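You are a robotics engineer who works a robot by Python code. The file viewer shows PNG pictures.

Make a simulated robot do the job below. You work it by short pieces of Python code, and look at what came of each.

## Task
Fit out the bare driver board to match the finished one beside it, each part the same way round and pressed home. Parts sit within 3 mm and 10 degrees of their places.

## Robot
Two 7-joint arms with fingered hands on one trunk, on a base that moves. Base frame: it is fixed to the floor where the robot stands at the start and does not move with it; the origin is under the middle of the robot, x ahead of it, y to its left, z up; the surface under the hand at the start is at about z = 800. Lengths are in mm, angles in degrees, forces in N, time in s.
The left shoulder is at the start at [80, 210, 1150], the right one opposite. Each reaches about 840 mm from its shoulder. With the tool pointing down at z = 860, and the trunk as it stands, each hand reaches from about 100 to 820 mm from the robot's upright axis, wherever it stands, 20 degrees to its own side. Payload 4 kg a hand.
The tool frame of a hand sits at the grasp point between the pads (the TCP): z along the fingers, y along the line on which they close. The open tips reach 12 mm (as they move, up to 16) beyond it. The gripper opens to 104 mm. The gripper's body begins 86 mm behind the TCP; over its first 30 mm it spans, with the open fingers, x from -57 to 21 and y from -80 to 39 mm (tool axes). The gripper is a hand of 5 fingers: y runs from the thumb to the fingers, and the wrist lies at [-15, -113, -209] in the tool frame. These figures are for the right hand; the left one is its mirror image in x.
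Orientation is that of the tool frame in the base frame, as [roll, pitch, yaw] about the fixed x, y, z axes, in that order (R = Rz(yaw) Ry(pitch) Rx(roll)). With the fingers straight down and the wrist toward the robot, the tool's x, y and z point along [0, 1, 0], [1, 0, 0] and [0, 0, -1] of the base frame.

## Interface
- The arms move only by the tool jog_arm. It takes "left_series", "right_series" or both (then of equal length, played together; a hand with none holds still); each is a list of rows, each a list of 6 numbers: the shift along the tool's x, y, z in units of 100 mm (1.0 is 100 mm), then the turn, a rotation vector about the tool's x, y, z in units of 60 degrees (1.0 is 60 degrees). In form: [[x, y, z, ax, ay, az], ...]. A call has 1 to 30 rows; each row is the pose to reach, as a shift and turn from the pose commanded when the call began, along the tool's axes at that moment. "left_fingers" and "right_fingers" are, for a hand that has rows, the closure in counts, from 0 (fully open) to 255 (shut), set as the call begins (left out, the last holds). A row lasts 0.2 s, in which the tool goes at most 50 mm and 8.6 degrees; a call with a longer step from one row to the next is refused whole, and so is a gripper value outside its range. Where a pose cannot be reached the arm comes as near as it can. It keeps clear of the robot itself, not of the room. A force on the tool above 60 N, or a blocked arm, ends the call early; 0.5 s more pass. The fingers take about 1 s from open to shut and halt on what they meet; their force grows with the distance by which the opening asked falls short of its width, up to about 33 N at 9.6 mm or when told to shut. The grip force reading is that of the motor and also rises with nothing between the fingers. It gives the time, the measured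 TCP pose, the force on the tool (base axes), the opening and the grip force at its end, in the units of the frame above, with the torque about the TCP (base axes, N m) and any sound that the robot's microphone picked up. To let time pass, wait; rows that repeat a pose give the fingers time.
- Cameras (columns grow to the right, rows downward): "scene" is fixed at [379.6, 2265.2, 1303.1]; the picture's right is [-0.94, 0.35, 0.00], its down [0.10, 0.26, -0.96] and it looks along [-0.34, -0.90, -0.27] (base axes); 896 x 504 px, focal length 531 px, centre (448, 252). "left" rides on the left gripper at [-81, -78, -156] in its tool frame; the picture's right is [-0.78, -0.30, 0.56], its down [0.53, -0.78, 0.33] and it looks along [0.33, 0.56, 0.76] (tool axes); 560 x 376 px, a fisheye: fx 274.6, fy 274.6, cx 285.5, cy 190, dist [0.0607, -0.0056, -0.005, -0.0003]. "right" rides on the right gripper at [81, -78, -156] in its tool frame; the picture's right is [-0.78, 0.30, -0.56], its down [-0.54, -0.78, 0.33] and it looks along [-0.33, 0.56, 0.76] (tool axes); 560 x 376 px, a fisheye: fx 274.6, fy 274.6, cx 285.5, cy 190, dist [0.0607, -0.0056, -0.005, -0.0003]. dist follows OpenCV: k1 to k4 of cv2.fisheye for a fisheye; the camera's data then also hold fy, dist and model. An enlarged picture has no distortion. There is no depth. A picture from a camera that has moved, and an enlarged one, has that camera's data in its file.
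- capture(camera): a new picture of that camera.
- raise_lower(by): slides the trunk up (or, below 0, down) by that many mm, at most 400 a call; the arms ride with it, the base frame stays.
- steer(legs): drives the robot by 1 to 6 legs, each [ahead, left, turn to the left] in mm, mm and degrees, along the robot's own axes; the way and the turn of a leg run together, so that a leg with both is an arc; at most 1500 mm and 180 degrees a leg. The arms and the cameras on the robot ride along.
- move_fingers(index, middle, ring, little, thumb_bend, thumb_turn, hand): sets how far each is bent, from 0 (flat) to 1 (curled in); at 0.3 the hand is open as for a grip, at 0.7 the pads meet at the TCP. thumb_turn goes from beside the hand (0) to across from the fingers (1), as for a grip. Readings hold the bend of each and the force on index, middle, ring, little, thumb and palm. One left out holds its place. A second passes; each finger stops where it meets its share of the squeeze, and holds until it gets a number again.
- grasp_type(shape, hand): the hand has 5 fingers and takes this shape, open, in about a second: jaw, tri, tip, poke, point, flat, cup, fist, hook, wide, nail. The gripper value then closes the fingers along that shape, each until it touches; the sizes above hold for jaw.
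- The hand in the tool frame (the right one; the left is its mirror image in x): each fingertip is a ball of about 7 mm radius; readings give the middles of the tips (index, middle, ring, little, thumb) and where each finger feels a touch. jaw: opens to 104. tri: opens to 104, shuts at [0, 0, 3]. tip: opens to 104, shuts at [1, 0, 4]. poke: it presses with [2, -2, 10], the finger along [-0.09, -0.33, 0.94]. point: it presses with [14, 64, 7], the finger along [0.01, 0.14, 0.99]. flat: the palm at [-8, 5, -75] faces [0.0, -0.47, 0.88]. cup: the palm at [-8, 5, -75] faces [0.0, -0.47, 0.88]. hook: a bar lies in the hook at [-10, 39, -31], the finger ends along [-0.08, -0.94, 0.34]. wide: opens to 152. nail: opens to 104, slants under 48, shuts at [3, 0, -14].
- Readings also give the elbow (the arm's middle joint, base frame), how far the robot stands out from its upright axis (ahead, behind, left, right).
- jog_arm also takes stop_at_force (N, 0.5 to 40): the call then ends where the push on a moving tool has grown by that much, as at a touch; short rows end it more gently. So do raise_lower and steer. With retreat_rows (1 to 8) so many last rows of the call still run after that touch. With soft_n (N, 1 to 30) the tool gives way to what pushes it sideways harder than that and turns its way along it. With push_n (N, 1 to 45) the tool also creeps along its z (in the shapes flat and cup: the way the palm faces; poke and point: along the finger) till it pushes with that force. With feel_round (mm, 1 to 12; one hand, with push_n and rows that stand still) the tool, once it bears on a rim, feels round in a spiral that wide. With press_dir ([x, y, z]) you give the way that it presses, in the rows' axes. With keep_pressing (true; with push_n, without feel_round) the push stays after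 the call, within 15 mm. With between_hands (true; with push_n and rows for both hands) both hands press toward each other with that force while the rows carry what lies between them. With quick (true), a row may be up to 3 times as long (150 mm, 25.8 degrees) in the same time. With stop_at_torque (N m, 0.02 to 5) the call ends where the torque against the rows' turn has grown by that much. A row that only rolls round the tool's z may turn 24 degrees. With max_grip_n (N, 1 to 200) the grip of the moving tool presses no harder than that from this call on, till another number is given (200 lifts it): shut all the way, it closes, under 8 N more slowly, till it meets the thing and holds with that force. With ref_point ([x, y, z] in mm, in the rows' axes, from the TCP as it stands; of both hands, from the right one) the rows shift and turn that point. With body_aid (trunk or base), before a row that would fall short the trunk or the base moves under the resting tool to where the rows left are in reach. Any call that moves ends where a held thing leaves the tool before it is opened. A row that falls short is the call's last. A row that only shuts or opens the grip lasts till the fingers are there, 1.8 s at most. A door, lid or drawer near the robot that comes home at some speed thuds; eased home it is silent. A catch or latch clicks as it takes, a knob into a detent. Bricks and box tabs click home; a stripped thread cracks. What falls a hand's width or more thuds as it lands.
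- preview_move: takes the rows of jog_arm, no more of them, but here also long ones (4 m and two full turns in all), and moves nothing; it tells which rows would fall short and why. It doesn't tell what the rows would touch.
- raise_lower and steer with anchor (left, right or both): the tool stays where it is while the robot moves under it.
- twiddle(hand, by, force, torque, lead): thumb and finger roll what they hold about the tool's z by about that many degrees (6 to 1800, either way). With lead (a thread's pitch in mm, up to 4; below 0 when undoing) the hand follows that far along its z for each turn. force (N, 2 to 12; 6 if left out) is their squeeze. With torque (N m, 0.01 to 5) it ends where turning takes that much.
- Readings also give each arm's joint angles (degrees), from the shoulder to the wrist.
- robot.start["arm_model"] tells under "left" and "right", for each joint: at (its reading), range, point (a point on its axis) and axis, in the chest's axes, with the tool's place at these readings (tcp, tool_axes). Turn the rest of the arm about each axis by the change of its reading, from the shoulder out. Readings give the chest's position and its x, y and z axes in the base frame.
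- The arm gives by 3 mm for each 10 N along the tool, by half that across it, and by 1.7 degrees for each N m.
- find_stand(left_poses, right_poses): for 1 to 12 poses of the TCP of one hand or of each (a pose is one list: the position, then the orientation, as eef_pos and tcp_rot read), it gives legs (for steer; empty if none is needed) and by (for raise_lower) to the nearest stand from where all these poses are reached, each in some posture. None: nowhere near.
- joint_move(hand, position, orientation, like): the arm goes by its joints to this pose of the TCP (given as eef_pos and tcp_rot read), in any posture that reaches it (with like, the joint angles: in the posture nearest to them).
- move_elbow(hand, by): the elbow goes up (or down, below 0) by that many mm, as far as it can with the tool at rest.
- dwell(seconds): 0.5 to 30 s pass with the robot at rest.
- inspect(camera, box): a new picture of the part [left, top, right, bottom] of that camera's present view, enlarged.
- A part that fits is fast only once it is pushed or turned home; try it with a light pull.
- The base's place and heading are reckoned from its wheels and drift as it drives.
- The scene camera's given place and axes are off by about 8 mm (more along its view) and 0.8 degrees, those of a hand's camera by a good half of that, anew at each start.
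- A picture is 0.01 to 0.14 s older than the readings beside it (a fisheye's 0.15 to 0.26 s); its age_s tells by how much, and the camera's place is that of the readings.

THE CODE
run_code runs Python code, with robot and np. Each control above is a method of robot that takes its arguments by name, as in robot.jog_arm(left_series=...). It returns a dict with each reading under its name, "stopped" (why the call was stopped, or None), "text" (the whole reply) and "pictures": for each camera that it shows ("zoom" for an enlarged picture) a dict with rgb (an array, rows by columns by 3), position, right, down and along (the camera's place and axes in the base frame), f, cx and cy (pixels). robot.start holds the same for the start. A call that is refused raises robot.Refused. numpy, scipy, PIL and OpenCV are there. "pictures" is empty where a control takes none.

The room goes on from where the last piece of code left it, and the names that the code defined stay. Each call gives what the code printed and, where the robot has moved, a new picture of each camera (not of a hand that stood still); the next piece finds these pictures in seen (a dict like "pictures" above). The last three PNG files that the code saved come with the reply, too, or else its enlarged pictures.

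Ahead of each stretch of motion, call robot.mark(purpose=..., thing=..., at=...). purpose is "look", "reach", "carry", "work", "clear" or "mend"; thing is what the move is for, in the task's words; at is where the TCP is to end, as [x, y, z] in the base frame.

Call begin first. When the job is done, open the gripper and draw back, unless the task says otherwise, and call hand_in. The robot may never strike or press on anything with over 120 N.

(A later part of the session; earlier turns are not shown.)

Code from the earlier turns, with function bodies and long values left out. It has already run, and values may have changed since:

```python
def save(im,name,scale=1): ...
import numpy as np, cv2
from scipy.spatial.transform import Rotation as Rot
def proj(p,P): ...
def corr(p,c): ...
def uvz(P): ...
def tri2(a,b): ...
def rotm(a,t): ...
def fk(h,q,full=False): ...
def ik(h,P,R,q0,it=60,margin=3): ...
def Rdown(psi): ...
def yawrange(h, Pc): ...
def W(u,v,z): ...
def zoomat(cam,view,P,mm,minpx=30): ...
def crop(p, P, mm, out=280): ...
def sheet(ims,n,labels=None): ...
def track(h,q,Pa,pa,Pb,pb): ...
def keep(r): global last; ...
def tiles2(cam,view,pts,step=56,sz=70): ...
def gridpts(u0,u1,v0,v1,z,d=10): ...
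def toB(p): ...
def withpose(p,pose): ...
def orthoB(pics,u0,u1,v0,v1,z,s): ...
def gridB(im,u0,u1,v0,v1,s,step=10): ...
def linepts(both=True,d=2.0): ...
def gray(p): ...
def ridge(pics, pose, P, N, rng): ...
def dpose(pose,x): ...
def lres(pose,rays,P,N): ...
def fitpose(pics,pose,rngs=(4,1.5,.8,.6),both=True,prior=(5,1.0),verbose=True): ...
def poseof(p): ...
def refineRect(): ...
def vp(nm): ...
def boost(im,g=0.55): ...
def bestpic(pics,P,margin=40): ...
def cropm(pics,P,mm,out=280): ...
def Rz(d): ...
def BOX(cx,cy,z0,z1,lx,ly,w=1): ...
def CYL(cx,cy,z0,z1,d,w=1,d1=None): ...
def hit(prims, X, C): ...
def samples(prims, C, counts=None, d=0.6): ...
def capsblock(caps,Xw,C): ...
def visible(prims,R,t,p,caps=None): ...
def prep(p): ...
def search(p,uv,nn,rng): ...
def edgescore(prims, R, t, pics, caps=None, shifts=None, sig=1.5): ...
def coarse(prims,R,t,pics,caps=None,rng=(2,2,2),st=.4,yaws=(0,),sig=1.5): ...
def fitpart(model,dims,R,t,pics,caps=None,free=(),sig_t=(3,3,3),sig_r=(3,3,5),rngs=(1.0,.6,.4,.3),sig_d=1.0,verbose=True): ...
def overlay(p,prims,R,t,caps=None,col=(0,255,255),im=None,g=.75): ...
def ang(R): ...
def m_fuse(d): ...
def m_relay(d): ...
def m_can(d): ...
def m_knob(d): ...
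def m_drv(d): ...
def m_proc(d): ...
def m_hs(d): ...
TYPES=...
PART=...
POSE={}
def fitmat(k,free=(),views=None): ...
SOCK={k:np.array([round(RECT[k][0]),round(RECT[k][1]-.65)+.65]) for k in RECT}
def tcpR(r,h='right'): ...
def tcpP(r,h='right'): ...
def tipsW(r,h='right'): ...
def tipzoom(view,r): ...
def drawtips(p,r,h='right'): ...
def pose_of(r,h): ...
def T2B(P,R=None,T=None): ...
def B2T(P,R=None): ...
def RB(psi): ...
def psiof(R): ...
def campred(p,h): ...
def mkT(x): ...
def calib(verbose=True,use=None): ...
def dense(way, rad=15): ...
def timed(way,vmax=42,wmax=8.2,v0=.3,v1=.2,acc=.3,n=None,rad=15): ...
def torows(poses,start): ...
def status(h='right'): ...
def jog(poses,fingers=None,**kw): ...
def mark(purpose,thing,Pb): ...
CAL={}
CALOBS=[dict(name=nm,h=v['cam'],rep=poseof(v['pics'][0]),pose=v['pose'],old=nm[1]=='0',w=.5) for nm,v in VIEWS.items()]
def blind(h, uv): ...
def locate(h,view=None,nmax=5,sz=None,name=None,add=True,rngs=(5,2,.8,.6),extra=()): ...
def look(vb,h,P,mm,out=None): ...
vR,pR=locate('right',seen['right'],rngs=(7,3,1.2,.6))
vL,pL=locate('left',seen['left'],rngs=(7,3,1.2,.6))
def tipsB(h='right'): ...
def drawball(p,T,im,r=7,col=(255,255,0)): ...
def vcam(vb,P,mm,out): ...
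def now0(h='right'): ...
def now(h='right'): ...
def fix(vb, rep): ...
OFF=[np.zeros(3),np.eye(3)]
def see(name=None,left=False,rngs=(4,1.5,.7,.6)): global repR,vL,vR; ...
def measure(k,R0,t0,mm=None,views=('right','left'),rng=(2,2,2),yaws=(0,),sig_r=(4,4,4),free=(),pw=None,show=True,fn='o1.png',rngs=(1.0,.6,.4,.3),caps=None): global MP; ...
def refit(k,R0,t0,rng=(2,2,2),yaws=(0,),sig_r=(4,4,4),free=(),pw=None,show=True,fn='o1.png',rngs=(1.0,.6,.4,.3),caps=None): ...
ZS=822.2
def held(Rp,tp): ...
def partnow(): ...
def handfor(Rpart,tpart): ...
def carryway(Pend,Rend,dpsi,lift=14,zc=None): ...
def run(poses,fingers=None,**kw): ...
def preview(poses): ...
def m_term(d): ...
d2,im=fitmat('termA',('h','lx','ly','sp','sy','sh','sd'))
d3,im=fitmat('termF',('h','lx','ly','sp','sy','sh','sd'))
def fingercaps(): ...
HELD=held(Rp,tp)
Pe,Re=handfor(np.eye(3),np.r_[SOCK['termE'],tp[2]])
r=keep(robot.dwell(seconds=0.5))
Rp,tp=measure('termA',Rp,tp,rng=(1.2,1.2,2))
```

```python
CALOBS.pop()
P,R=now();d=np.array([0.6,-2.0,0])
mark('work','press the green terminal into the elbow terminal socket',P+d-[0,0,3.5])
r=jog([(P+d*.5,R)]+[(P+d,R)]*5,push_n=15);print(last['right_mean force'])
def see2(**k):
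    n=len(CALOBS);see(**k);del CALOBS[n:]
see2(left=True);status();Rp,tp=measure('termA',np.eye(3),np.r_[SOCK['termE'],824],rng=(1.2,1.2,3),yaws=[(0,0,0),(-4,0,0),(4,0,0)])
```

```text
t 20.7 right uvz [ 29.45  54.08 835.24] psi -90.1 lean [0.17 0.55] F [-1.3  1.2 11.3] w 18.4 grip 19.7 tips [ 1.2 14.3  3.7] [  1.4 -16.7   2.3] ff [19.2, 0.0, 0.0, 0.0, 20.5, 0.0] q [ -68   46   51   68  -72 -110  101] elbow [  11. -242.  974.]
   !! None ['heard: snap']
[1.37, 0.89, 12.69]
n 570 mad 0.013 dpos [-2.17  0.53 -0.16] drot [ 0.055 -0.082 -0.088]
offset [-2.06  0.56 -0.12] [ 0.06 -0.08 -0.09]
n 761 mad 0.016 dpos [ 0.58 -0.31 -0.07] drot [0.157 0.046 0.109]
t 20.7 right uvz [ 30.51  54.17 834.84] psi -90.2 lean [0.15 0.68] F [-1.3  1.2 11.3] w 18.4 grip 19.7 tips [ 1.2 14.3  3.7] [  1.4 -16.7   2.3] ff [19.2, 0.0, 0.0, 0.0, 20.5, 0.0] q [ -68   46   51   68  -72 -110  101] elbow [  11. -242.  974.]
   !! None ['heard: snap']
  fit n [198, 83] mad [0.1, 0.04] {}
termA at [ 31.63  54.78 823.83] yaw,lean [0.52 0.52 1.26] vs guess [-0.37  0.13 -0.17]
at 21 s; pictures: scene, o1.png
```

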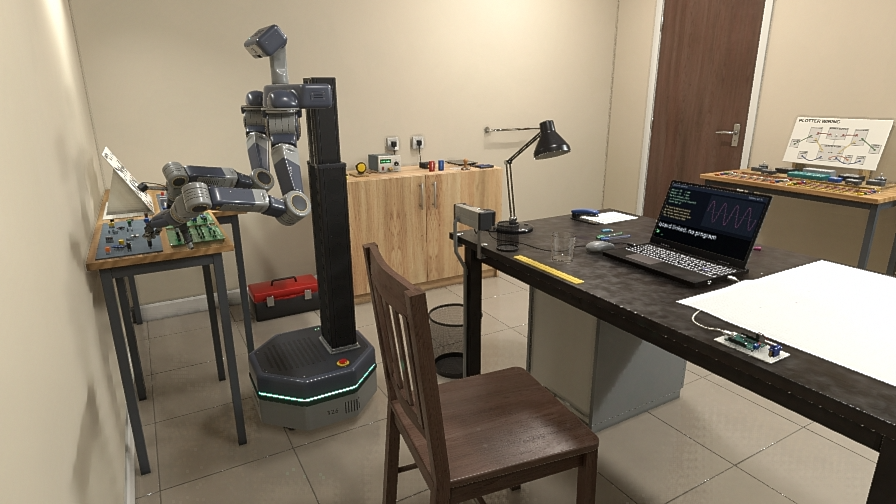

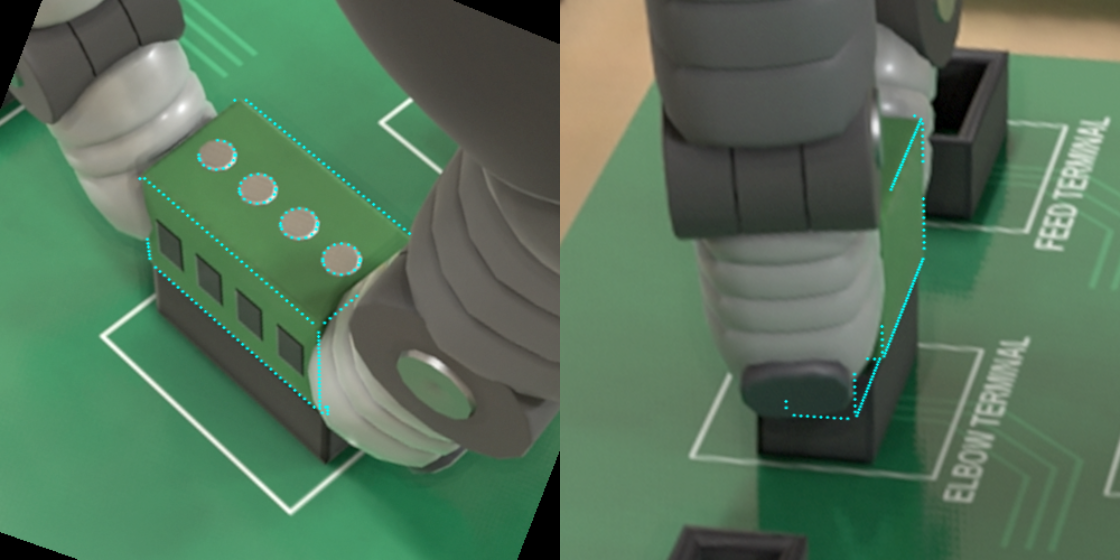

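```python
r=keep(robot.dwell(seconds=0.5));status()
see2(left=True);status();Rp,tp=measure('termA',np.eye(3),np.r_[SOCK['termE'],822.6],rng=(.8,.8,2))
```

```text
t 21.2 right uvz [ 30.51  54.17 834.74] psi -90.2 lean [0.15 0.68] F [-1.8  1.9 12. ] w 18.4 grip 20.2 tips [ 1.2 14.3  3.7] [  1.4 -16.7   2.3] ff [19.1, 0.0, 0.0, 0.0, 20.7, 0.0] q [ -68   46   51   68  -72 -109  101] elbow [  11. -242.  974.]
n 569 mad 0.012 dpos [-2.02  0.05 -0.67] drot [ 0.064 -0.068 -0.032]
offset [-1.87  0.19 -0.66] [ 0.06 -0.07 -0.03]
n 754 mad 0.016 dpos [ 0.43 -0.31 -0.08] drot [0.154 0.038 0.115]
t 21.2 right uvz [ 30.7   53.8  834.19] psi -90.1 lean [0.14 0.69] F [-1.8  1.9 12. ] w 18.4 grip 20.2 tips [ 1.2 14.3  3.7] [  1.4 -16.7   2.3] ff [19.1, 0.0, 0.0, 0.0, 20.7, 0.0] q [ -68   46   51   68  -72 -109  101] elbow [  11. -242.  974.]
  fit n [195, 83] mad [0.1, 0.05] {}
termA at [ 31.67  54.63 823.18] yaw,lean [ 0.62  0.89 -0.24] vs guess [-0.33 -0.02  0.58]
at 21 s; pictures: scene, o1.png
```

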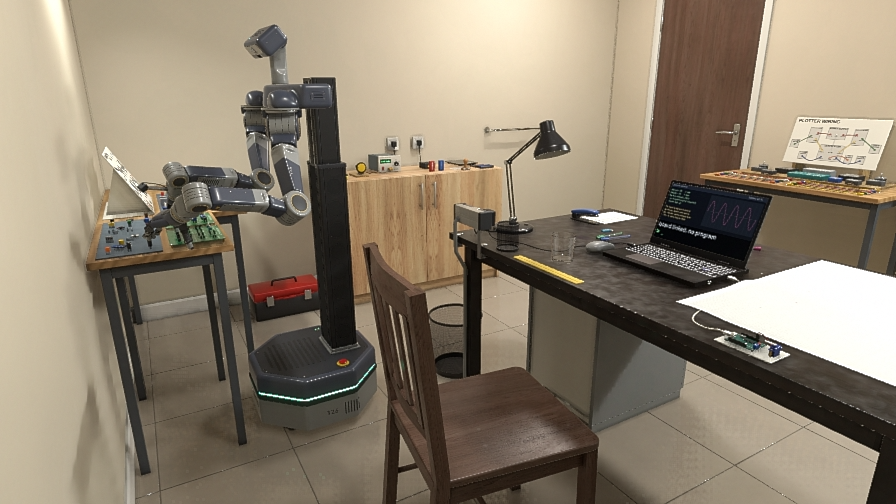

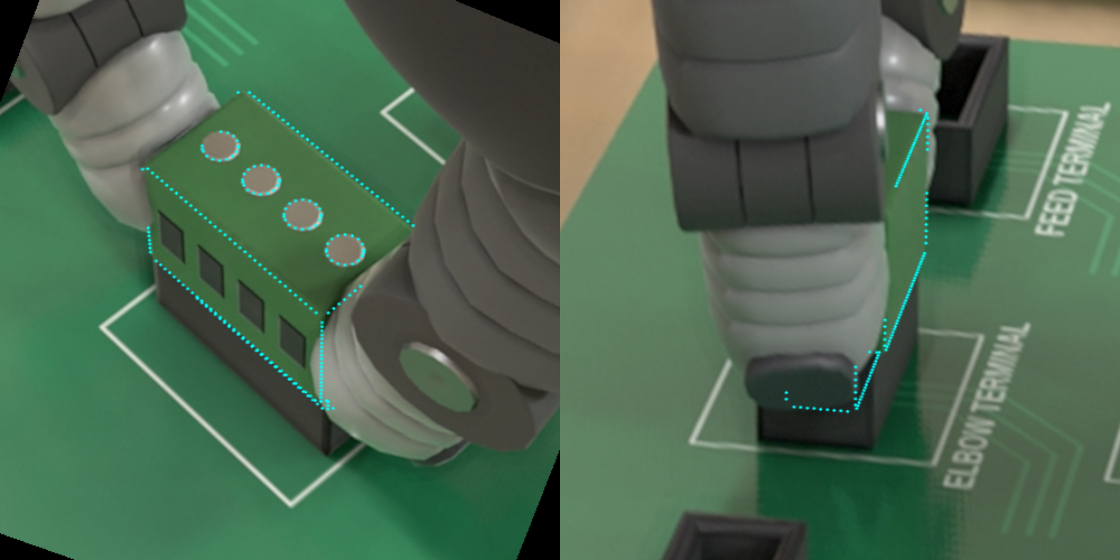

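```python
P,R=now();mark('work','press the green terminal into the elbow terminal socket',P-[0,0,1])
r=jog([(P+[.3,0,0],R)]*6,push_n=20);print(last['right_mean force'])
see2(left=True);status();Rp,tp=measure('termA',np.eye(3),np.r_[SOCK['termE'],822.6],rng=(.8,.8,2))
```

```text
t 22.5 right uvz [ 30.73  55.01 831.59] psi -90.1 lean [0.34 0.99] F [-0.5  0.2 20.1] w 18.5 grip 19.9 tips [ 1.2 14.3  3.7] [  0.6 -17.1   2.6] ff [20.6, 0.0, 0.0, 0.0, 21.4, 0.0] q [ -68   46   51   68  -72 -109  101] elbow [  11. -243.  975.]
[0.15, 1.72, 18.31]
n 565 mad 0.013 dpos [-2.92  0.55 -0.07] drot [-0.015 -0.132 -0.084]
offset [-2.66  0.39  0.13] [-0.01 -0.13 -0.08]
n 752 mad 0.017 dpos [ 0.3  -0.3  -0.17] drot [0.158 0.025 0.122]
t 22.5 right uvz [ 29.94  55.22 832.39] psi -90.2 lean [0.41 0.91] F [-0.5  0.2 20.1] w 18.5 grip 19.9 tips [ 1.2 14.3  3.7] [  0.6 -17.1   2.6] ff [20.6, 0.0, 0.0, 0.0, 21.4, 0.0] q [ -68   46   51   68  -72 -109  101] elbow [  11. -243.  975.]
  fit n [199, 103] mad [0.1, 0.05] {}
termA at [ 31.75  54.76 822.27] yaw,lean [0.58 0.3  0.73] vs guess [-0.25  0.11 -0.33]
at 23 s; pictures: scene, o1.png
```

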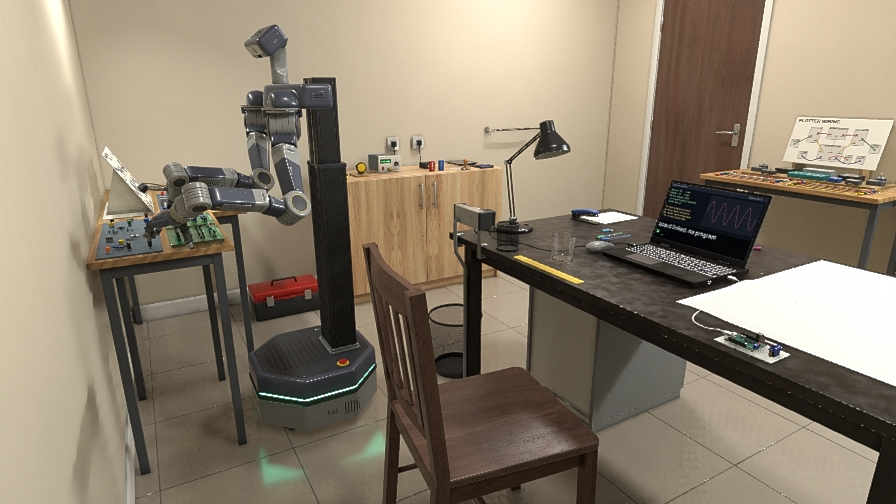

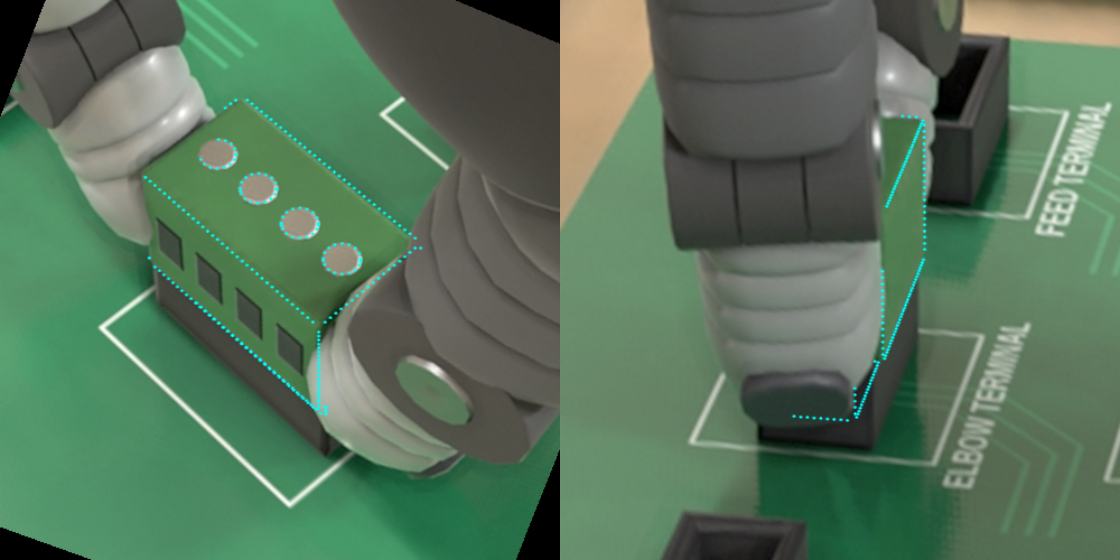

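```python
def counts(gap): return int(round((100.9-gap)/.391))
def timed2(way,slow0=None,slow1=None,vmax=42,wmax=8.3,acc=.3,rad=15,v0=.3,v1=.15):
    # like timed, with speed caps (mm per row) over the first and last millimetres
    P,R=dense(way,rad);l=np.linalg.norm(np.diff(P,axis=0),axis=1);L=np.cumsum(l)-l/2;vm=np.full(len(l),float(vmax))
    if slow0: vm=np.minimum(vm,np.sqrt(slow0[1]**2+2*acc*vmax*np.maximum(0,L-slow0[0])))
    if slow1: vm=np.minimum(vm,np.sqrt(slow1[1]**2+2*acc*vmax*np.maximum(0,l.sum()-L-slow1[0])))
    da=np.degrees(Rot.from_matrix(R[1:]@R[:-1].transpose(0,2,1)).magnitude())/wmax
    ds=np.maximum(np.maximum(l/vmax,da),1e-9);s=np.r_[0,np.cumsum(ds)];sm=(s[1:]+s[:-1])/2
    v=np.minimum(1,np.minimum(np.sqrt((v0*.5)**2+2*acc*sm),np.sqrt((v1*.5)**2+2*acc*(s[-1]-sm))));t=np.r_[0,np.cumsum(np.maximum(ds/v,l/vm))]
    n=max(1,int(np.ceil(t[-1])));out=[]
    for tt in np.linspace(0,t[-1],n+1)[1:]:
        i=min(np.searchsorted(t,tt,'right')-1,len(t)-2);k=(tt-t[i])/(t[i+1]-t[i])
        out.append((P[i]+(P[i+1]-P[i])*k,Rot.from_rotvec(Rot.from_matrix(R[i+1]@R[i].T).as_rotvec()*k).as_matrix()@R[i]))
    return out
def unload(ff=(0,0),keepn=1.0):
    P,R=now();F=last['right_force'][2]
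    return jog([(P+[-ff[0],-ff[1],.3*max(0,F-keepn)],R)])
def reachway(Pend,psi,lift=16,zc=868,Rend=None):
    P,R=now();Rend=RB(psi) if Rend is None else Rend;return carryway(Pend,Rend,psi-PSI,lift,zc)
PSI=-90
mark('clear','green terminal',now()[0]);unload((-2.5*-1*0+0.9,-2.0))
Ph=np.array([54.95,264.6,852]);ps=timed2(reachway(Ph,0),slow0=(4,4));ps+=[ps[-1]]*2;print(len(ps))
if preview(ps):
    mark('reach','grey terminal',Ph);r=run(ps,counts(32));PSI=0
    see(left=True);status();Rp,tp=measure('termA',np.eye(3),np.r_[SOCK['termE'],822.3],views=('left',),rng=(0,0,0),sig_r=(1,1,1),fn='o1.png')
    def showtips(k,mm=70,views=('right','left'),fn='o2.png'):
        mod,d=TYPES[PART[k][0]];ims=[]
        for h in views:
            p=look({'right':vR,'left':vL}[h],h,(now()[0]+POSE[k][1])/2,mm,560);im=overlay(p,mod(d),*POSE[k],fingercaps())
            drawball(p,tipsB()[0],im,6.8);drawball(p,tipsB()[4],im,8.2);ims.append(im)
        save(np.hstack(ims),fn)
    showtips('termF')
```

```text
t 23.1 right uvz [ 28.7   55.65 833.19] psi -90.3 lean [0.5  0.31] F [-0.8 -2.  10.6] w 18.7 grip 19.6 tips [ 1.2 14.3  3.7] [  0.6 -17.1   2.6] ff [20.0, 0.0, 0.0, 0.0, 19.9, 0.1] q [ -69   47   53   68  -73 -109  101] elbow [   8. -245.  980.]
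17
t 26.6 right uvz [ 54.71 264.65 846.47] psi 0.1 lean [-0.4   0.01] F [ 0.5 -0.8  0.3] w 34.2 grip 0.0 tips [-0.2 22.8  4.4] [  0.5 -23.6   3.1] ff [0.0, 0.1, 0.0, 0.0, 0.0, 0.1] q [-42  52  50  62 -35 -62  -3] elbow [  47. -147.  995.]
n 809 mad 0.015 dpos [ 0.53 -0.72  0.88] drot [ 0.162 -0.055  0.2  ]
t 26.6 right uvz [ 54.71 264.65 846.47] psi 0.1 lean [-0.4   0.01] F [ 0.5 -0.8  0.3] w 34.2 grip 0.0 tips [-0.2 22.8  4.4] [  0.5 -23.6   3.1] ff [0.0, 0.1, 0.0, 0.0, 0.0, 0.1] q [-42  52  50  62 -35 -62  -3] elbow [  47. -147.  995.]
  fit n [289] mad [0.04] {}
termA at [ 37.32  55.72 819.71] yaw,lean [ 0.57 -0.54  0.4 ] vs guess [ 5.32  1.07 -2.59]
at 27 s; pictures: scene, right, o1.png, o2.png
```

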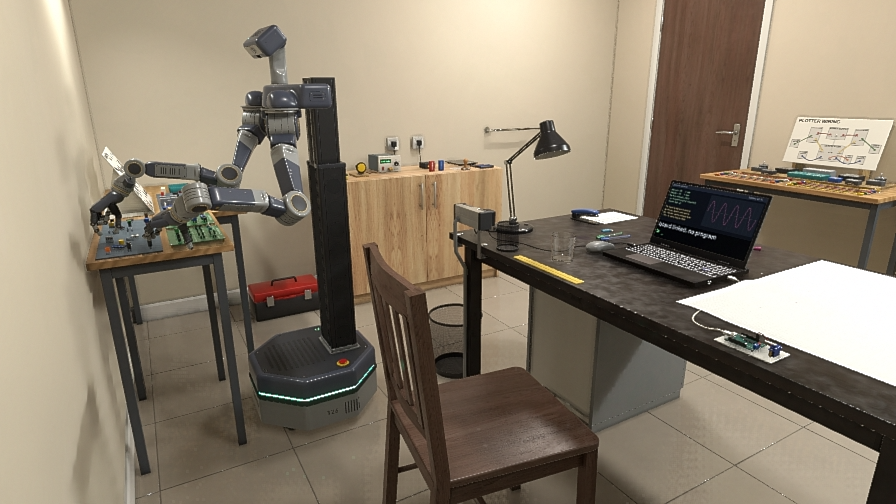

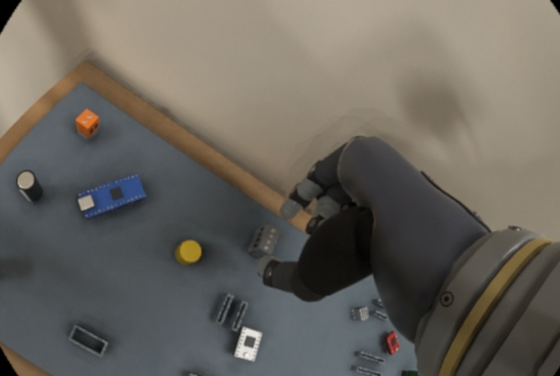

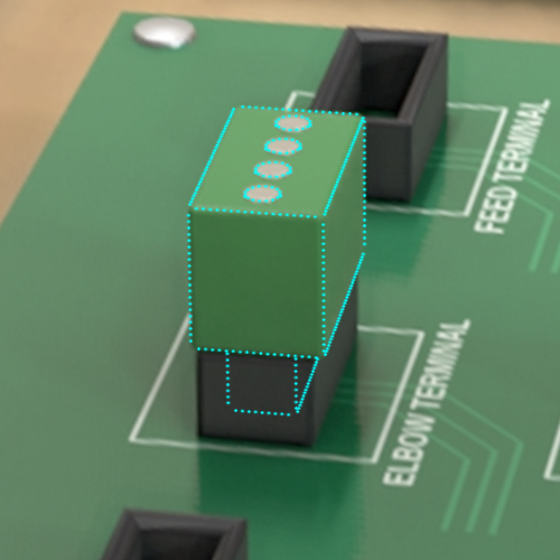

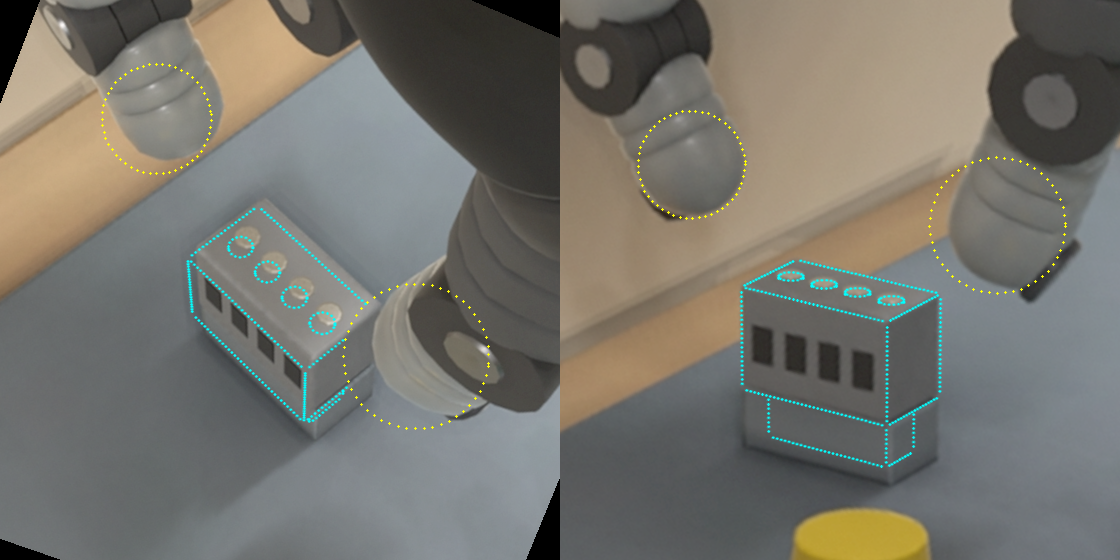

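```python
ONMAT=set(PART)-{'termA'}
for k in PART:   # parts in holders stand on a grid
    ty,u,v,z,yaw=PART[k]
    if z==815.7: POSE[k]=(Rz(yaw),np.array([u,v,816.1]))
    elif z==807.6: POSE[k]=(POSE[k][0],np.r_[POSE[k][1][:2],807.6])
    else: POSE[k]=(POSE[k][0],np.r_[POSE[k][1][:2],814.6])
def m_hold(d): return [BOX(0,s*d['s'],0,8.5,d['lx'],4.8) for s in (-1,1)]
def fixmat(k,nmax=4,show=False):
    global vR,repR
    repR=robot.capture(camera='right')['pictures']['right'];OFF[0]=np.zeros(3);OFF[1]=np.eye(3);vb=withpose(repR,campred(repR,'right'));C=vb['position']
    cand=[]
    for j in ONMAT:
        t_=POSE[j][1]+[0,0,5];uv=proj(vb,t_);d=np.linalg.norm(t_-C)
        if 35<uv[0]<525 and 30<uv[1]<345 and d<380 and j!=k and not (uv[0]>240 and 125<uv[1]<320) and not(uv[0]>380 and uv[1]>180): cand.append((d,j))
    use=[k]+[j for d,j in sorted(cand)[:nmax-1]];A=np.eye(3)/1.5**2;b=np.zeros(3);caps=fingercaps();ims=[];E=[]
    for j in use:
        mod,d=TYPES[PART[j][0]];R0,t0=POSE[j];mm=64 if j=='proc' else 44;p=look(vb,'right',t0+[0,0,d['h']/2],mm,mm*10)
        R,t_=coarse(mod(d),R0,t0,[p],caps,rng=(4,4,0));R,t_,_=fitpart(mod,d,R,t_,[p],caps,sig_t=(3,3,.01),sig_r=(.01,.01,.01),verbose=False)
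        a=t0-C;a/=np.linalg.norm(a);M=np.eye(3)-np.outer(a,a);w=1/(.25 if j==k else .4)**2;A+=w*M;b+=w*M@(t0-t_);E.append((j,M,t0-t_))
        if show: ims.append(cv2.resize(overlay(p,mod(d),R,t_,caps),(300,300),interpolation=cv2.INTER_AREA))
    x=np.linalg.solve(A,b);print('mat fix',x.round(2),[(j,round(float(np.linalg.norm(M@(e-x))),2)) for j,M,e in E])
    vR=withpose(repR,(C+x,poseof(vb)[1]));fix(vR,repR)
    if show: save(np.hstack(ims),'o1.png')
fixmat('termF',show=True);status()
```

```text
mat fix [-1.28 -0.15 -0.56] [('termF', 0.02), ('proc', 0.06), ('knobY', 0.09), ('drvW', 0.11)]
offset [-1.28 -0.15 -0.56] [ 0.  0. -0.]
t 26.6 right uvz [ 56.09 264.11 845.78] psi 0.2 lean [-0.53  0.02] F [ 0.5 -0.8  0.3] w 34.2 grip 0.0 tips [-0.2 22.8  4.4] [  0.5 -23.6   3.1] ff [0.0, 0.1, 0.0, 0.0, 0.0, 0.1] q [-42  52  50  62 -35 -62  -3] elbow [  47. -147.  995.]
at 27 s; pictures: o1.png
```

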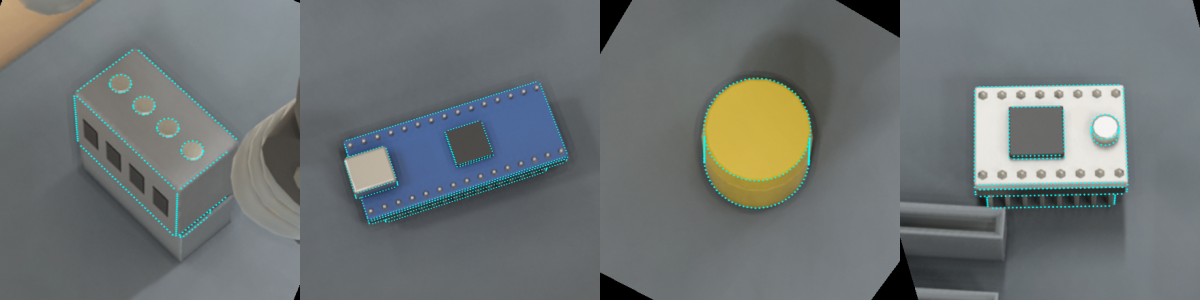

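```python
def grasp(k,name,psi,zt,force=20,off=(0,0,0),yc=-.3):
    global HELD,PSI
    R=RB(psi);tgt=np.r_[POSE[k][1][:2],zt]-R@[0,yc,0]+off
    mark('reach',name,tgt);P0,R0=now();mid=np.r_[tgt[:2],P0[2]-min(8,(P0[2]-zt)/2)]
    r=jog(timed2([(P0,R0),(mid,R,3),(tgt,R)],vmax=14,acc=.45,v0=.5,v1=.25));PSI=psi
    if r['stopped'] or np.linalg.norm(last['right_force'])>3.5: print('CONTACT while lowering');return False
    r=keep(robot.jog_arm(right_series=[[0]*6],right_fingers=255,max_grip_n=force));status();print('touch',last.get('right_touch'))
    HELD=held(*POSE[k]);print('held',HELD[1].round(2));return last['right_gripper_force']>force*.6
def carry(k,name,target,dpsi,hov=12,zc=866,lift=13,meas=True,Rt=np.eye(3),**mk):
    global PSI,Rp,tp,HELD
    Pe,Re=handfor(Rt,np.asarray(target,float)+[0,0,hov])
    ps=timed2(carryway(Pe,Re,dpsi,lift,zc),slow0=(6,5));ps+=[ps[-1]]*2
    if not preview(ps): return False
    mark('carry',name,Pe);r=run(ps);PSI+=dpsi;ONMAT.discard(k)
    if meas:
        see(left=True);status();Rp,tp=measure(k,*partnow(),**mk);print('error to socket',(tp-target).round(2),'hand',(now()[0]-Pe).round(2))
    return True
tg=np.r_[SOCK['termF'],ZS]
if grasp('termF','grey terminal',0,826.5): carry('termF','grey terminal to the feed terminal socket',tg,-90,pw=1)
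```

```text
t 27.5 right uvz [ 57.68 265.03 825.88] psi 0.3 lean [0.07 0.23] F [-0.   0.  -0.4] w 34.2 grip 0.1 tips [-0.2 22.8  4.4] [  0.5 -23.6   3.1] ff [0.0, 0.0, 0.0, 0.0, 0.0, 0.0] q [-41  51  50  59 -35 -59  -2] elbow [  51. -146.  992.]
t 29.0 right uvz [ 57.64 264.84 825.98] psi 0.3 lean [0.07 0.23] F [-0.7 -0.5  0.1] w 16.9 grip 20.7 tips [-0.3 14.3  4. ] [  0.  -17.3   3. ] ff [18.1, 0.1, 0.0, 0.0, 18.2, 0.0] q [-41  51  50  59 -35 -59  -2] elbow [  51. -146.  992.]
touch [[1.0, 9.8, 4.3], None, None, None, [0.0, -12.0, 2.7]]
held [ 2.66 -0.21  9.88]
t 32.6 right uvz [ 82.32  52.06 844.27] psi -90.0 lean [ 0.37 -0.37] F [ 0.2 -0.1  0.5] w 16.3 grip 20.2 tips [-0.3 14.3  4. ] [  0.  -17.3   3. ] ff [17.9, 0.0, 0.0, 0.0, 18.0, 0.0] q [ -71   47   62   78  -80 -105   90] elbow [   6. -254.  983.]
n 432 mad 0.013 dpos [-2.69  0.88  0.3 ] drot [ 0.333 -0.173 -0.01 ]
offset [-2.22  1.81  0.09] [ 0.33 -0.17 -0.01]
n 800 mad 0.015 dpos [ 0.23 -0.99  0.9 ] drot [ 0.182 -0.061  0.184]
t 32.6 right uvz [ 81.39  54.03 844.91] psi -90.0 lean [ 0.54 -0.04] F [ 0.2 -0.1  0.5] w 16.3 grip 20.2 tips [-0.3 14.3  4. ] [  0.  -17.3   3. ] ff [17.9, 0.0, 0.0, 0.0, 18.0, 0.0] q [ -71   47   62   78  -80 -105   90] elbow [   6. -254.  983.]
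  fit n [274, 41] mad [0.06, 0.09] {}
termF at [ 82.94  54.63 835.51] yaw,lean [ 0.39  0.67 -0.04] vs guess [ 1.67 -2.04  0.48]
error to socket [-1.06 -0.02 13.31] hand [-2.8   2.02  0.83]
at 33 s; pictures: scene, right, o1.png
```

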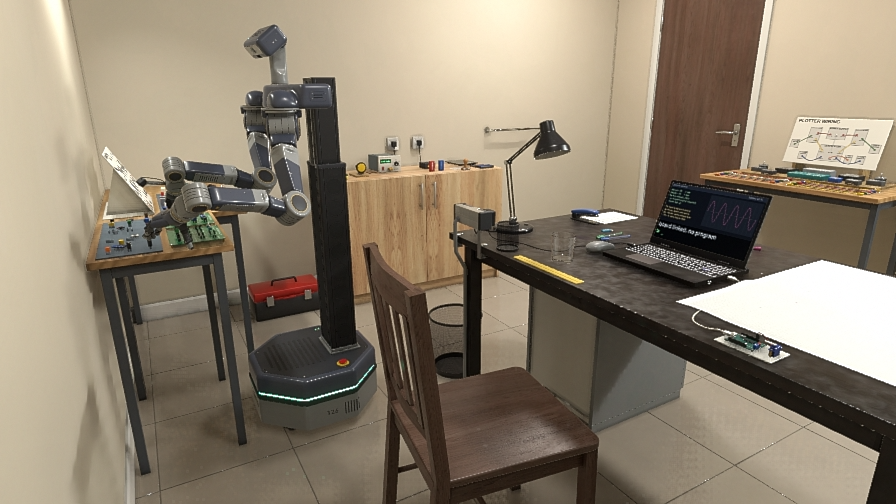

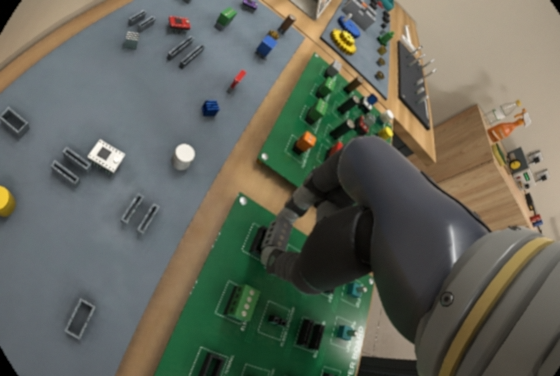

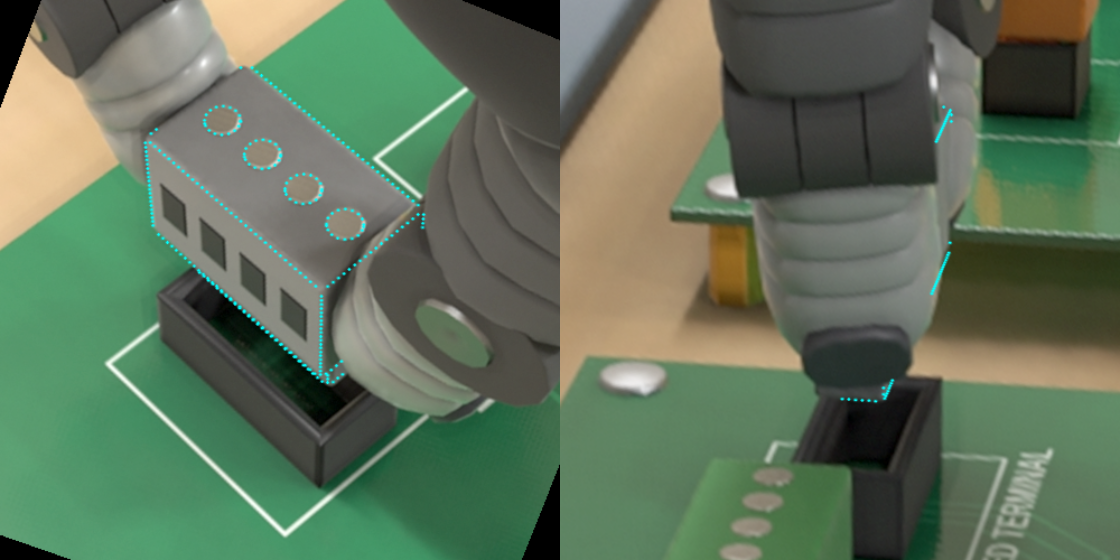

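```python
def carryway(Pend,Rend,dpsi,lift=14,zc=None,drop=9):
    P,R=now();zc=max(zc or 0,P[2]+lift+6,Pend[2]+drop+4)
    base=Rz(dpsi)@R;fixr=Rot.from_matrix(Rend@base.T).as_rotvec()
    Rat=lambda s:Rot.from_rotvec(fixr*s).as_matrix()@Rz(dpsi*s)@R
    A=P+[0,0,lift];E=Pend+[0,0,drop];d=E-A
    B=A+d*.22;B[2]=zc;C=A+d*.8;C[2]=zc
    return [(P,R),(A,R,3),(B,Rat(.24),40),(C,Rat(.8),40),(E,Rend,3),(Pend,Rend)]
def lower(k,name,target,dz=3.6,Rt=np.eye(3),stop=5,rot=True,meas=True,**mk):
    global HELD,Rp,tp
    HELD=held(Rp,tp);Rg=Rt if rot else Rp;P0,R0=now();h=tp[2]-target[2]
    Pm,Rm=handfor(Rg,np.asarray(target,float)+[0,0,max(h-3.5,dz+1)]);Pe,Re=handfor(Rg,np.asarray(target,float)+[0,0,dz])
    mark('carry',name,Pe);ps=timed2([(P0,R0),(Pm,Rm,.8),(Pe,Re)],vmax=3.2,wmax=3,acc=.6,v0=.8,v1=.4);ps+=[ps[-1]]*2
    r=jog(ps,stop_at_force=stop)
    if meas:
        see2(left=True);status();Rp,tp=measure(k,*partnow(),**mk);print('error to socket',(tp-target).round(2),'hand',(now()[0]-Pe).round(2))
lower('termF','grey terminal to the feed terminal socket',tg,pw=0)
```

```text
t 34.2 right uvz [ 81.42  54.22 839.61] psi -90.6 lean [ 1.24 -0.25] F [ 0.  -0.   1.9] w 16.3 grip 20.0 tips [-0.3 14.3  4. ] [  0.  -17.3   3. ] ff [18.5, 0.1, 0.0, 0.1, 18.1, 0.0] q [ -71   47   62   76  -79 -105   92] elbow [   4. -254.  977.]
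   !! stopped in row 5 (right hand): the force on the tool changed by as much as was asked; the commanded pose now lies on the row's line, as far along as the tool got ["stopped in row 5 (right hand): the force on the tool changed by as much as was asked; the commanded pose now lies on the row's line, as far along as the tool got"]
n 448 mad 0.013 dpos [-2.    1.25 -0.86] drot [-0.069 -0.11  -0.027]
offset [-1.73  1.02 -0.6 ] [-0.07 -0.11 -0.03]
n 794 mad 0.014 dpos [ 0.58 -0.67  0.67] drot [ 0.149 -0.063  0.194]
t 34.2 right uvz [ 81.9   53.43 838.93] psi -90.6 lean [ 1.17 -0.65] F [ 0.  -0.   1.9] w 16.3 grip 20.0 tips [-0.3 14.3  4. ] [  0.  -17.3   3. ] ff [18.5, 0.1, 0.0, 0.1, 18.1, 0.0] q [ -71   47   62   76  -79 -105   92] elbow [   4. -254.  977.]
   !! stopped in row 5 (right hand): the force on the tool changed by as much as was asked; the commanded pose now lies on the row's line, as far along as the tool got ["stopped in row 5 (right hand): the force on the tool changed by as much as was asked; the commanded pose now lies on the row's line, as far along as the tool got"]
  fit n [235, 25] mad [0.06, 0.08] {}
termF at [ 82.78  54.61 828.57] yaw,lean [ 0.65  0.07 -0.07] vs guess [-0.79  0.68 -0.97]
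error to socket [-1.22 -0.04  6.37] hand [-0.43 -0.63  3.75]
at 34 s; pictures: scene, right, o1.png
```

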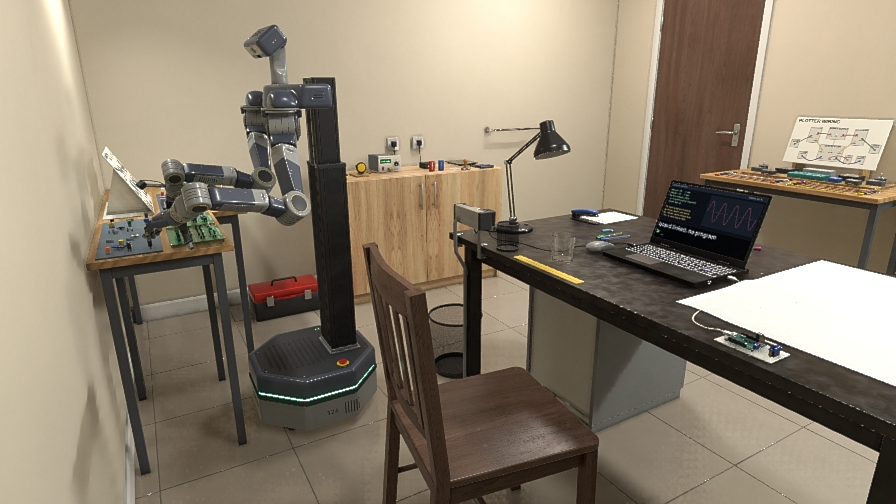

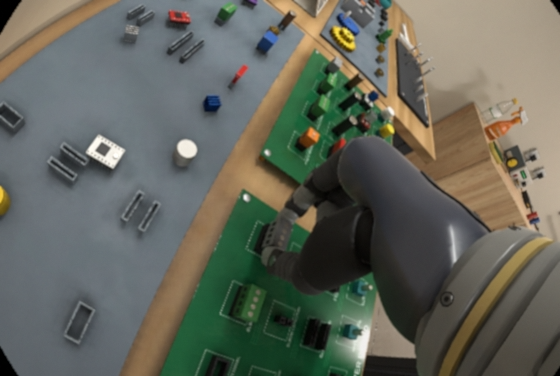

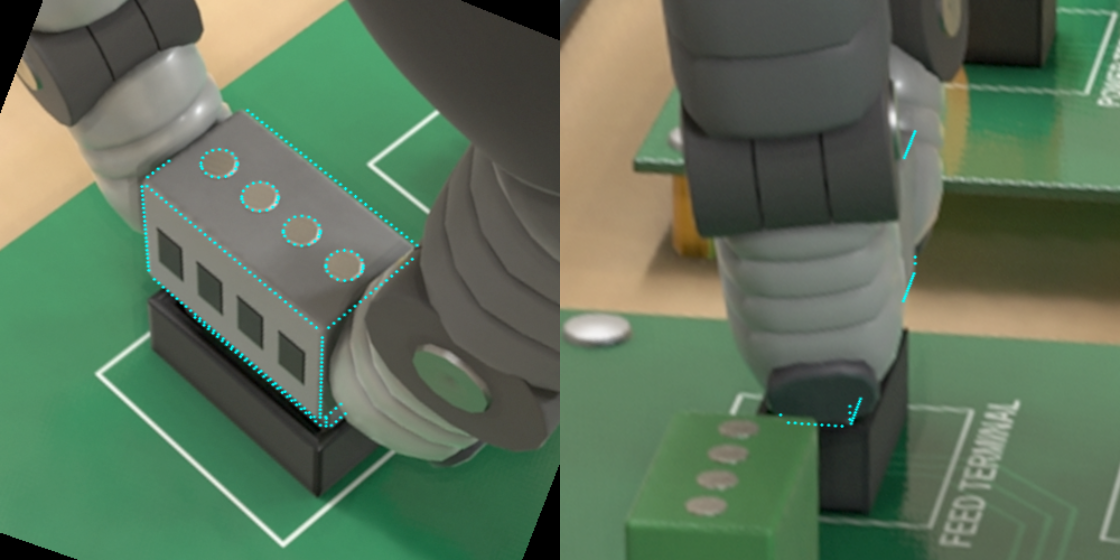

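```python
def push(k,name,target,d,F,n=6,ramp=2,meas=True,rot=None,**mk):
    global Rp,tp
    P,R=now();d=np.r_[d,0.];mark('work',name,P+d-[0,0,max(0,tp[2]-target[2])])
    R2=R if rot is None else Rot.from_rotvec(np.radians(rot)).as_matrix()@R
    r=jog([(P+d*min(1,(i+1)/ramp),R2) for i in range(n)],push_n=F);print('mean F',(CAL['T'][1]@np.array(last.get('right_mean force',[0,0,0]))).round(1))
    if meas:
        see2(left=True);P1,R1=now();status();z=max(target[2],tp[2]+P1[2]-P[2])
        mk.setdefault('rng',(1.6,1.6,2.4));mk.setdefault('yaws',[(0,0,0),(-4,0,0),(4,0,0),(0,4,0),(0,-4,0)])
        Rp,tp=measure(k,np.eye(3),np.r_[target[:2],z],**mk);print('error to socket',(tp-target).round(2),'hand moved',(P1-P).round(2),'asked',d.round(2))
push('termF','press the grey terminal into the feed terminal socket',tg,(1.7,-.3),4,n=7)
```

```text
t 36.0 right uvz [ 83.27  53.68 839.23] psi -90.6 lean [ 1.08 -0.55] F [-1.8 -0.1  5.5] w 16.2 grip 20.3 tips [-0.3 14.3  4. ] [  1.1 -16.7   2.9] ff [17.8, 0.0, 0.0, 0.0, 19.4, 0.1] q [ -71   47   62   76  -79 -105   91] elbow [   5. -252.  980.]
mean F [-2.1  0.2  3.3]
n 444 mad 0.013 dpos [-2.9   0.8  -1.11] drot [-0.018  0.032  0.073]
offset [-2.89  0.86 -1.13] [-0.02  0.03  0.07]
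n 794 mad 0.015 dpos [ 0.56 -0.7   0.76] drot [ 0.154 -0.061  0.196]
t 36.0 right uvz [ 82.12  53.53 838.69] psi -90.5 lean [ 0.93 -0.5 ] F [-1.8 -0.1  5.5] w 16.2 grip 20.3 tips [-0.3 14.3  4. ] [  1.1 -16.7   2.9] ff [17.8, 0.0, 0.0, 0.0, 19.4, 0.1] q [ -71   47   62   76  -79 -105   91] elbow [   5. -252.  980.]
  fit n [233, 40] mad [0.08, 0.04] {}
termF at [ 82.99  54.68 828.46] yaw,lean [-1.58  0.5   0.86] vs guess [-1.01  0.03  0.13]
error to socket [-1.01  0.03  6.26] hand moved [ 0.21  0.09 -0.24] asked [ 1.7 -0.3  0. ]
at 36 s; pictures: scene, o1.png
```

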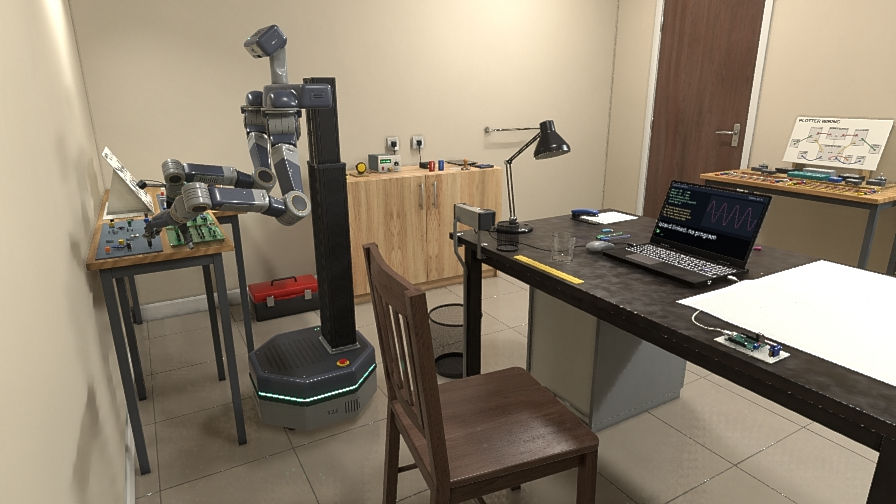

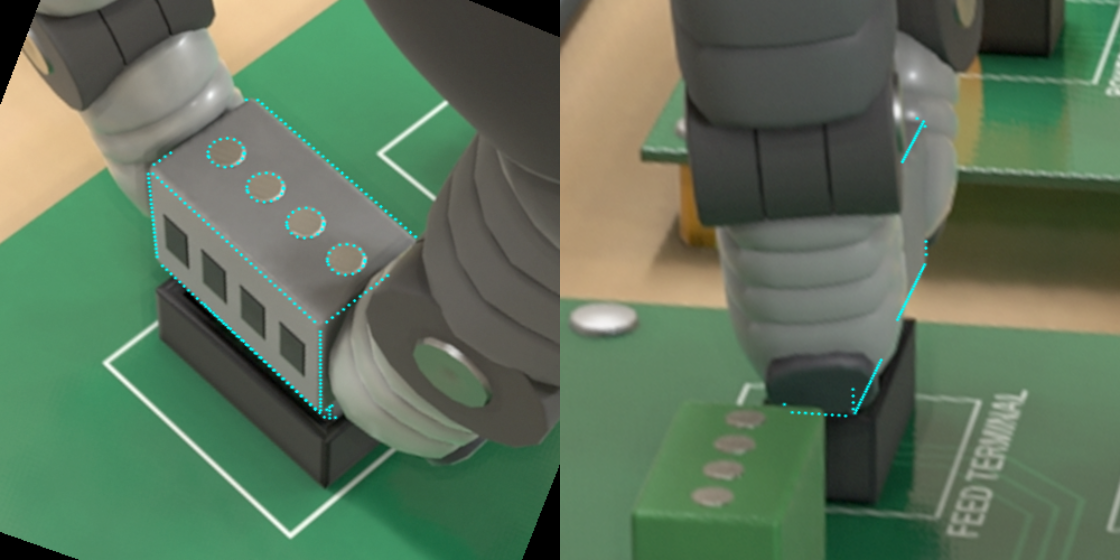

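```python
push('termF','press the grey terminal into the feed terminal socket',tg,(1.8,0),4,n=7,ramp=3)
```

```text
t 37.5 right uvz [ 82.95  53.06 837.29] psi -90.5 lean [ 0.83 -0.6 ] F [-2.2 -0.4  3.3] w 16.8 grip 20.0 tips [-0.3 14.3  4. ] [  0.4 -17.8   2. ] ff [17.3, 0.1, 0.1, 0.0, 20.7, 0.0] q [ -71   47   62   77  -79 -104   91] elbow [   5. -250.  977.]
mean F [-3.   0.1  3.3]
n 437 mad 0.014 dpos [-2.29  0.37 -0.85] drot [-0.018 -0.055 -0.083]
offset [-2.26  0.2  -0.74] [-0.02 -0.05 -0.08]
n 776 mad 0.015 dpos [ 0.47 -0.79  0.85] drot [ 0.164 -0.059  0.195]
t 37.5 right uvz [ 83.57  52.4  837.69] psi -90.7 lean [ 0.92 -0.6 ] F [-2.2 -0.4  3.3] w 16.8 grip 20.0 tips [-0.3 14.3  4. ] [  0.4 -17.8   2. ] ff [17.3, 0.1, 0.1, 0.0, 20.7, 0.0] q [ -71   47   62   77  -79 -104   91] elbow [   5. -250.  977.]
  fit n [240, 10] mad [0.08, 0.11] {}
termF at [ 83.48  54.59 828.08] yaw,lean [-0.13  1.33  0.54] vs guess [-0.52 -0.06  0.62]
error to socket [-0.52 -0.06  5.88] hand moved [ 1.46 -1.12 -1.01] asked [1.8 0.  0. ]
at 38 s; pictures: scene, o1.png
```

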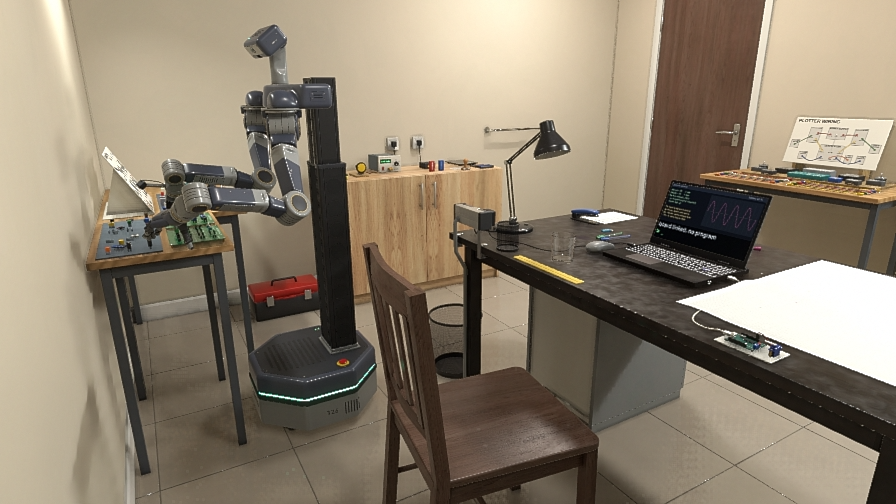

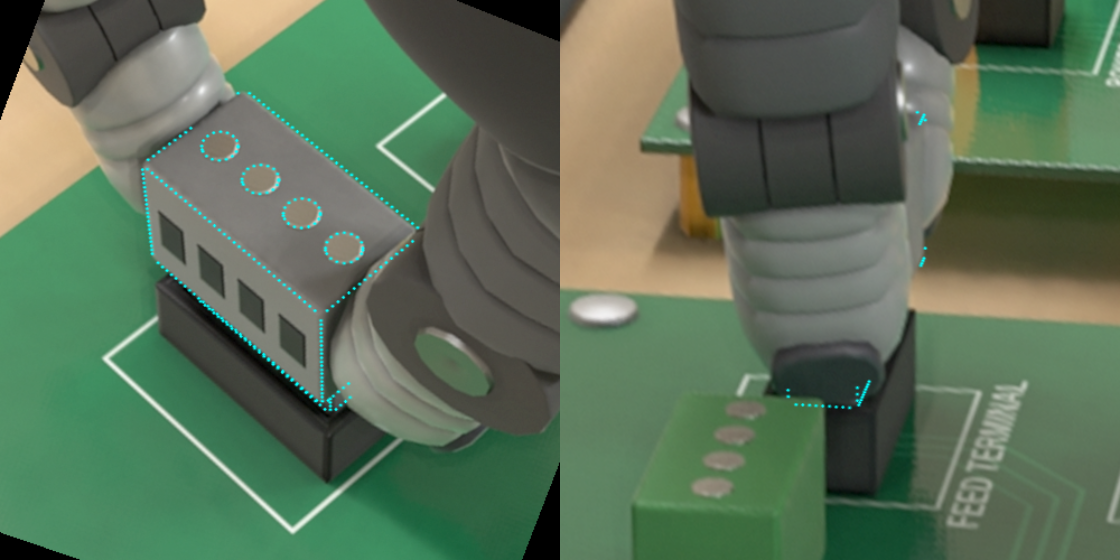

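```python
push('termF','press the grey terminal into the feed terminal socket',tg,(1.0,-1.2),20,n=10,ramp=4)
```

```text
t 39.7 right uvz [ 83.02  52.2  829.79] psi -90.5 lean [ 1.02 -0.1 ] F [-4.   0.4 17.2] w 17.6 grip 20.3 tips [ 1.2 13.5  2.9] [  0.7 -17.    2. ] ff [19.1, 0.0, 0.1, 0.1, 22.8, 0.0] q [ -71   46   62   76  -78 -104   92] elbow [   9. -255.  976.]
   !! None ['heard: snap']
mean F [-4.2  0.1 16.3]
n 447 mad 0.012 dpos [-1.83 -0.23  0.09] drot [ 0.017 -0.068 -0.042]
offset [-1.7  -0.25  0.17] [ 0.02 -0.07 -0.04]
n 762 mad 0.015 dpos [-0.38 -0.12  0.98] drot [ 0.141 -0.041  0.13 ]
t 39.7 right uvz [ 83.59  51.76 830.69] psi -90.4 lean [ 1.04 -0.06] F [-4.   0.4 17.2] w 17.6 grip 20.3 tips [ 1.2 13.5  2.9] [  0.7 -17.    2. ] ff [19.1, 0.0, 0.1, 0.1, 22.8, 0.0] q [ -71   46   62   76  -78 -104   92] elbow [   9. -255.  976.]
   !! None ['heard: snap']
  fit n [230, 9] mad [0.06, 0.13] {}
termF at [ 84.87  53.85 821.38] yaw,lean [ 1.04  0.09 -3.66] vs guess [ 0.87 -0.8  -0.82]
error to socket [ 0.87 -0.8  -0.82] hand moved [ 0.01 -0.64 -6.99] asked [ 1.  -1.2  0. ]
at 40 s; pictures: scene, right, o1.png
```

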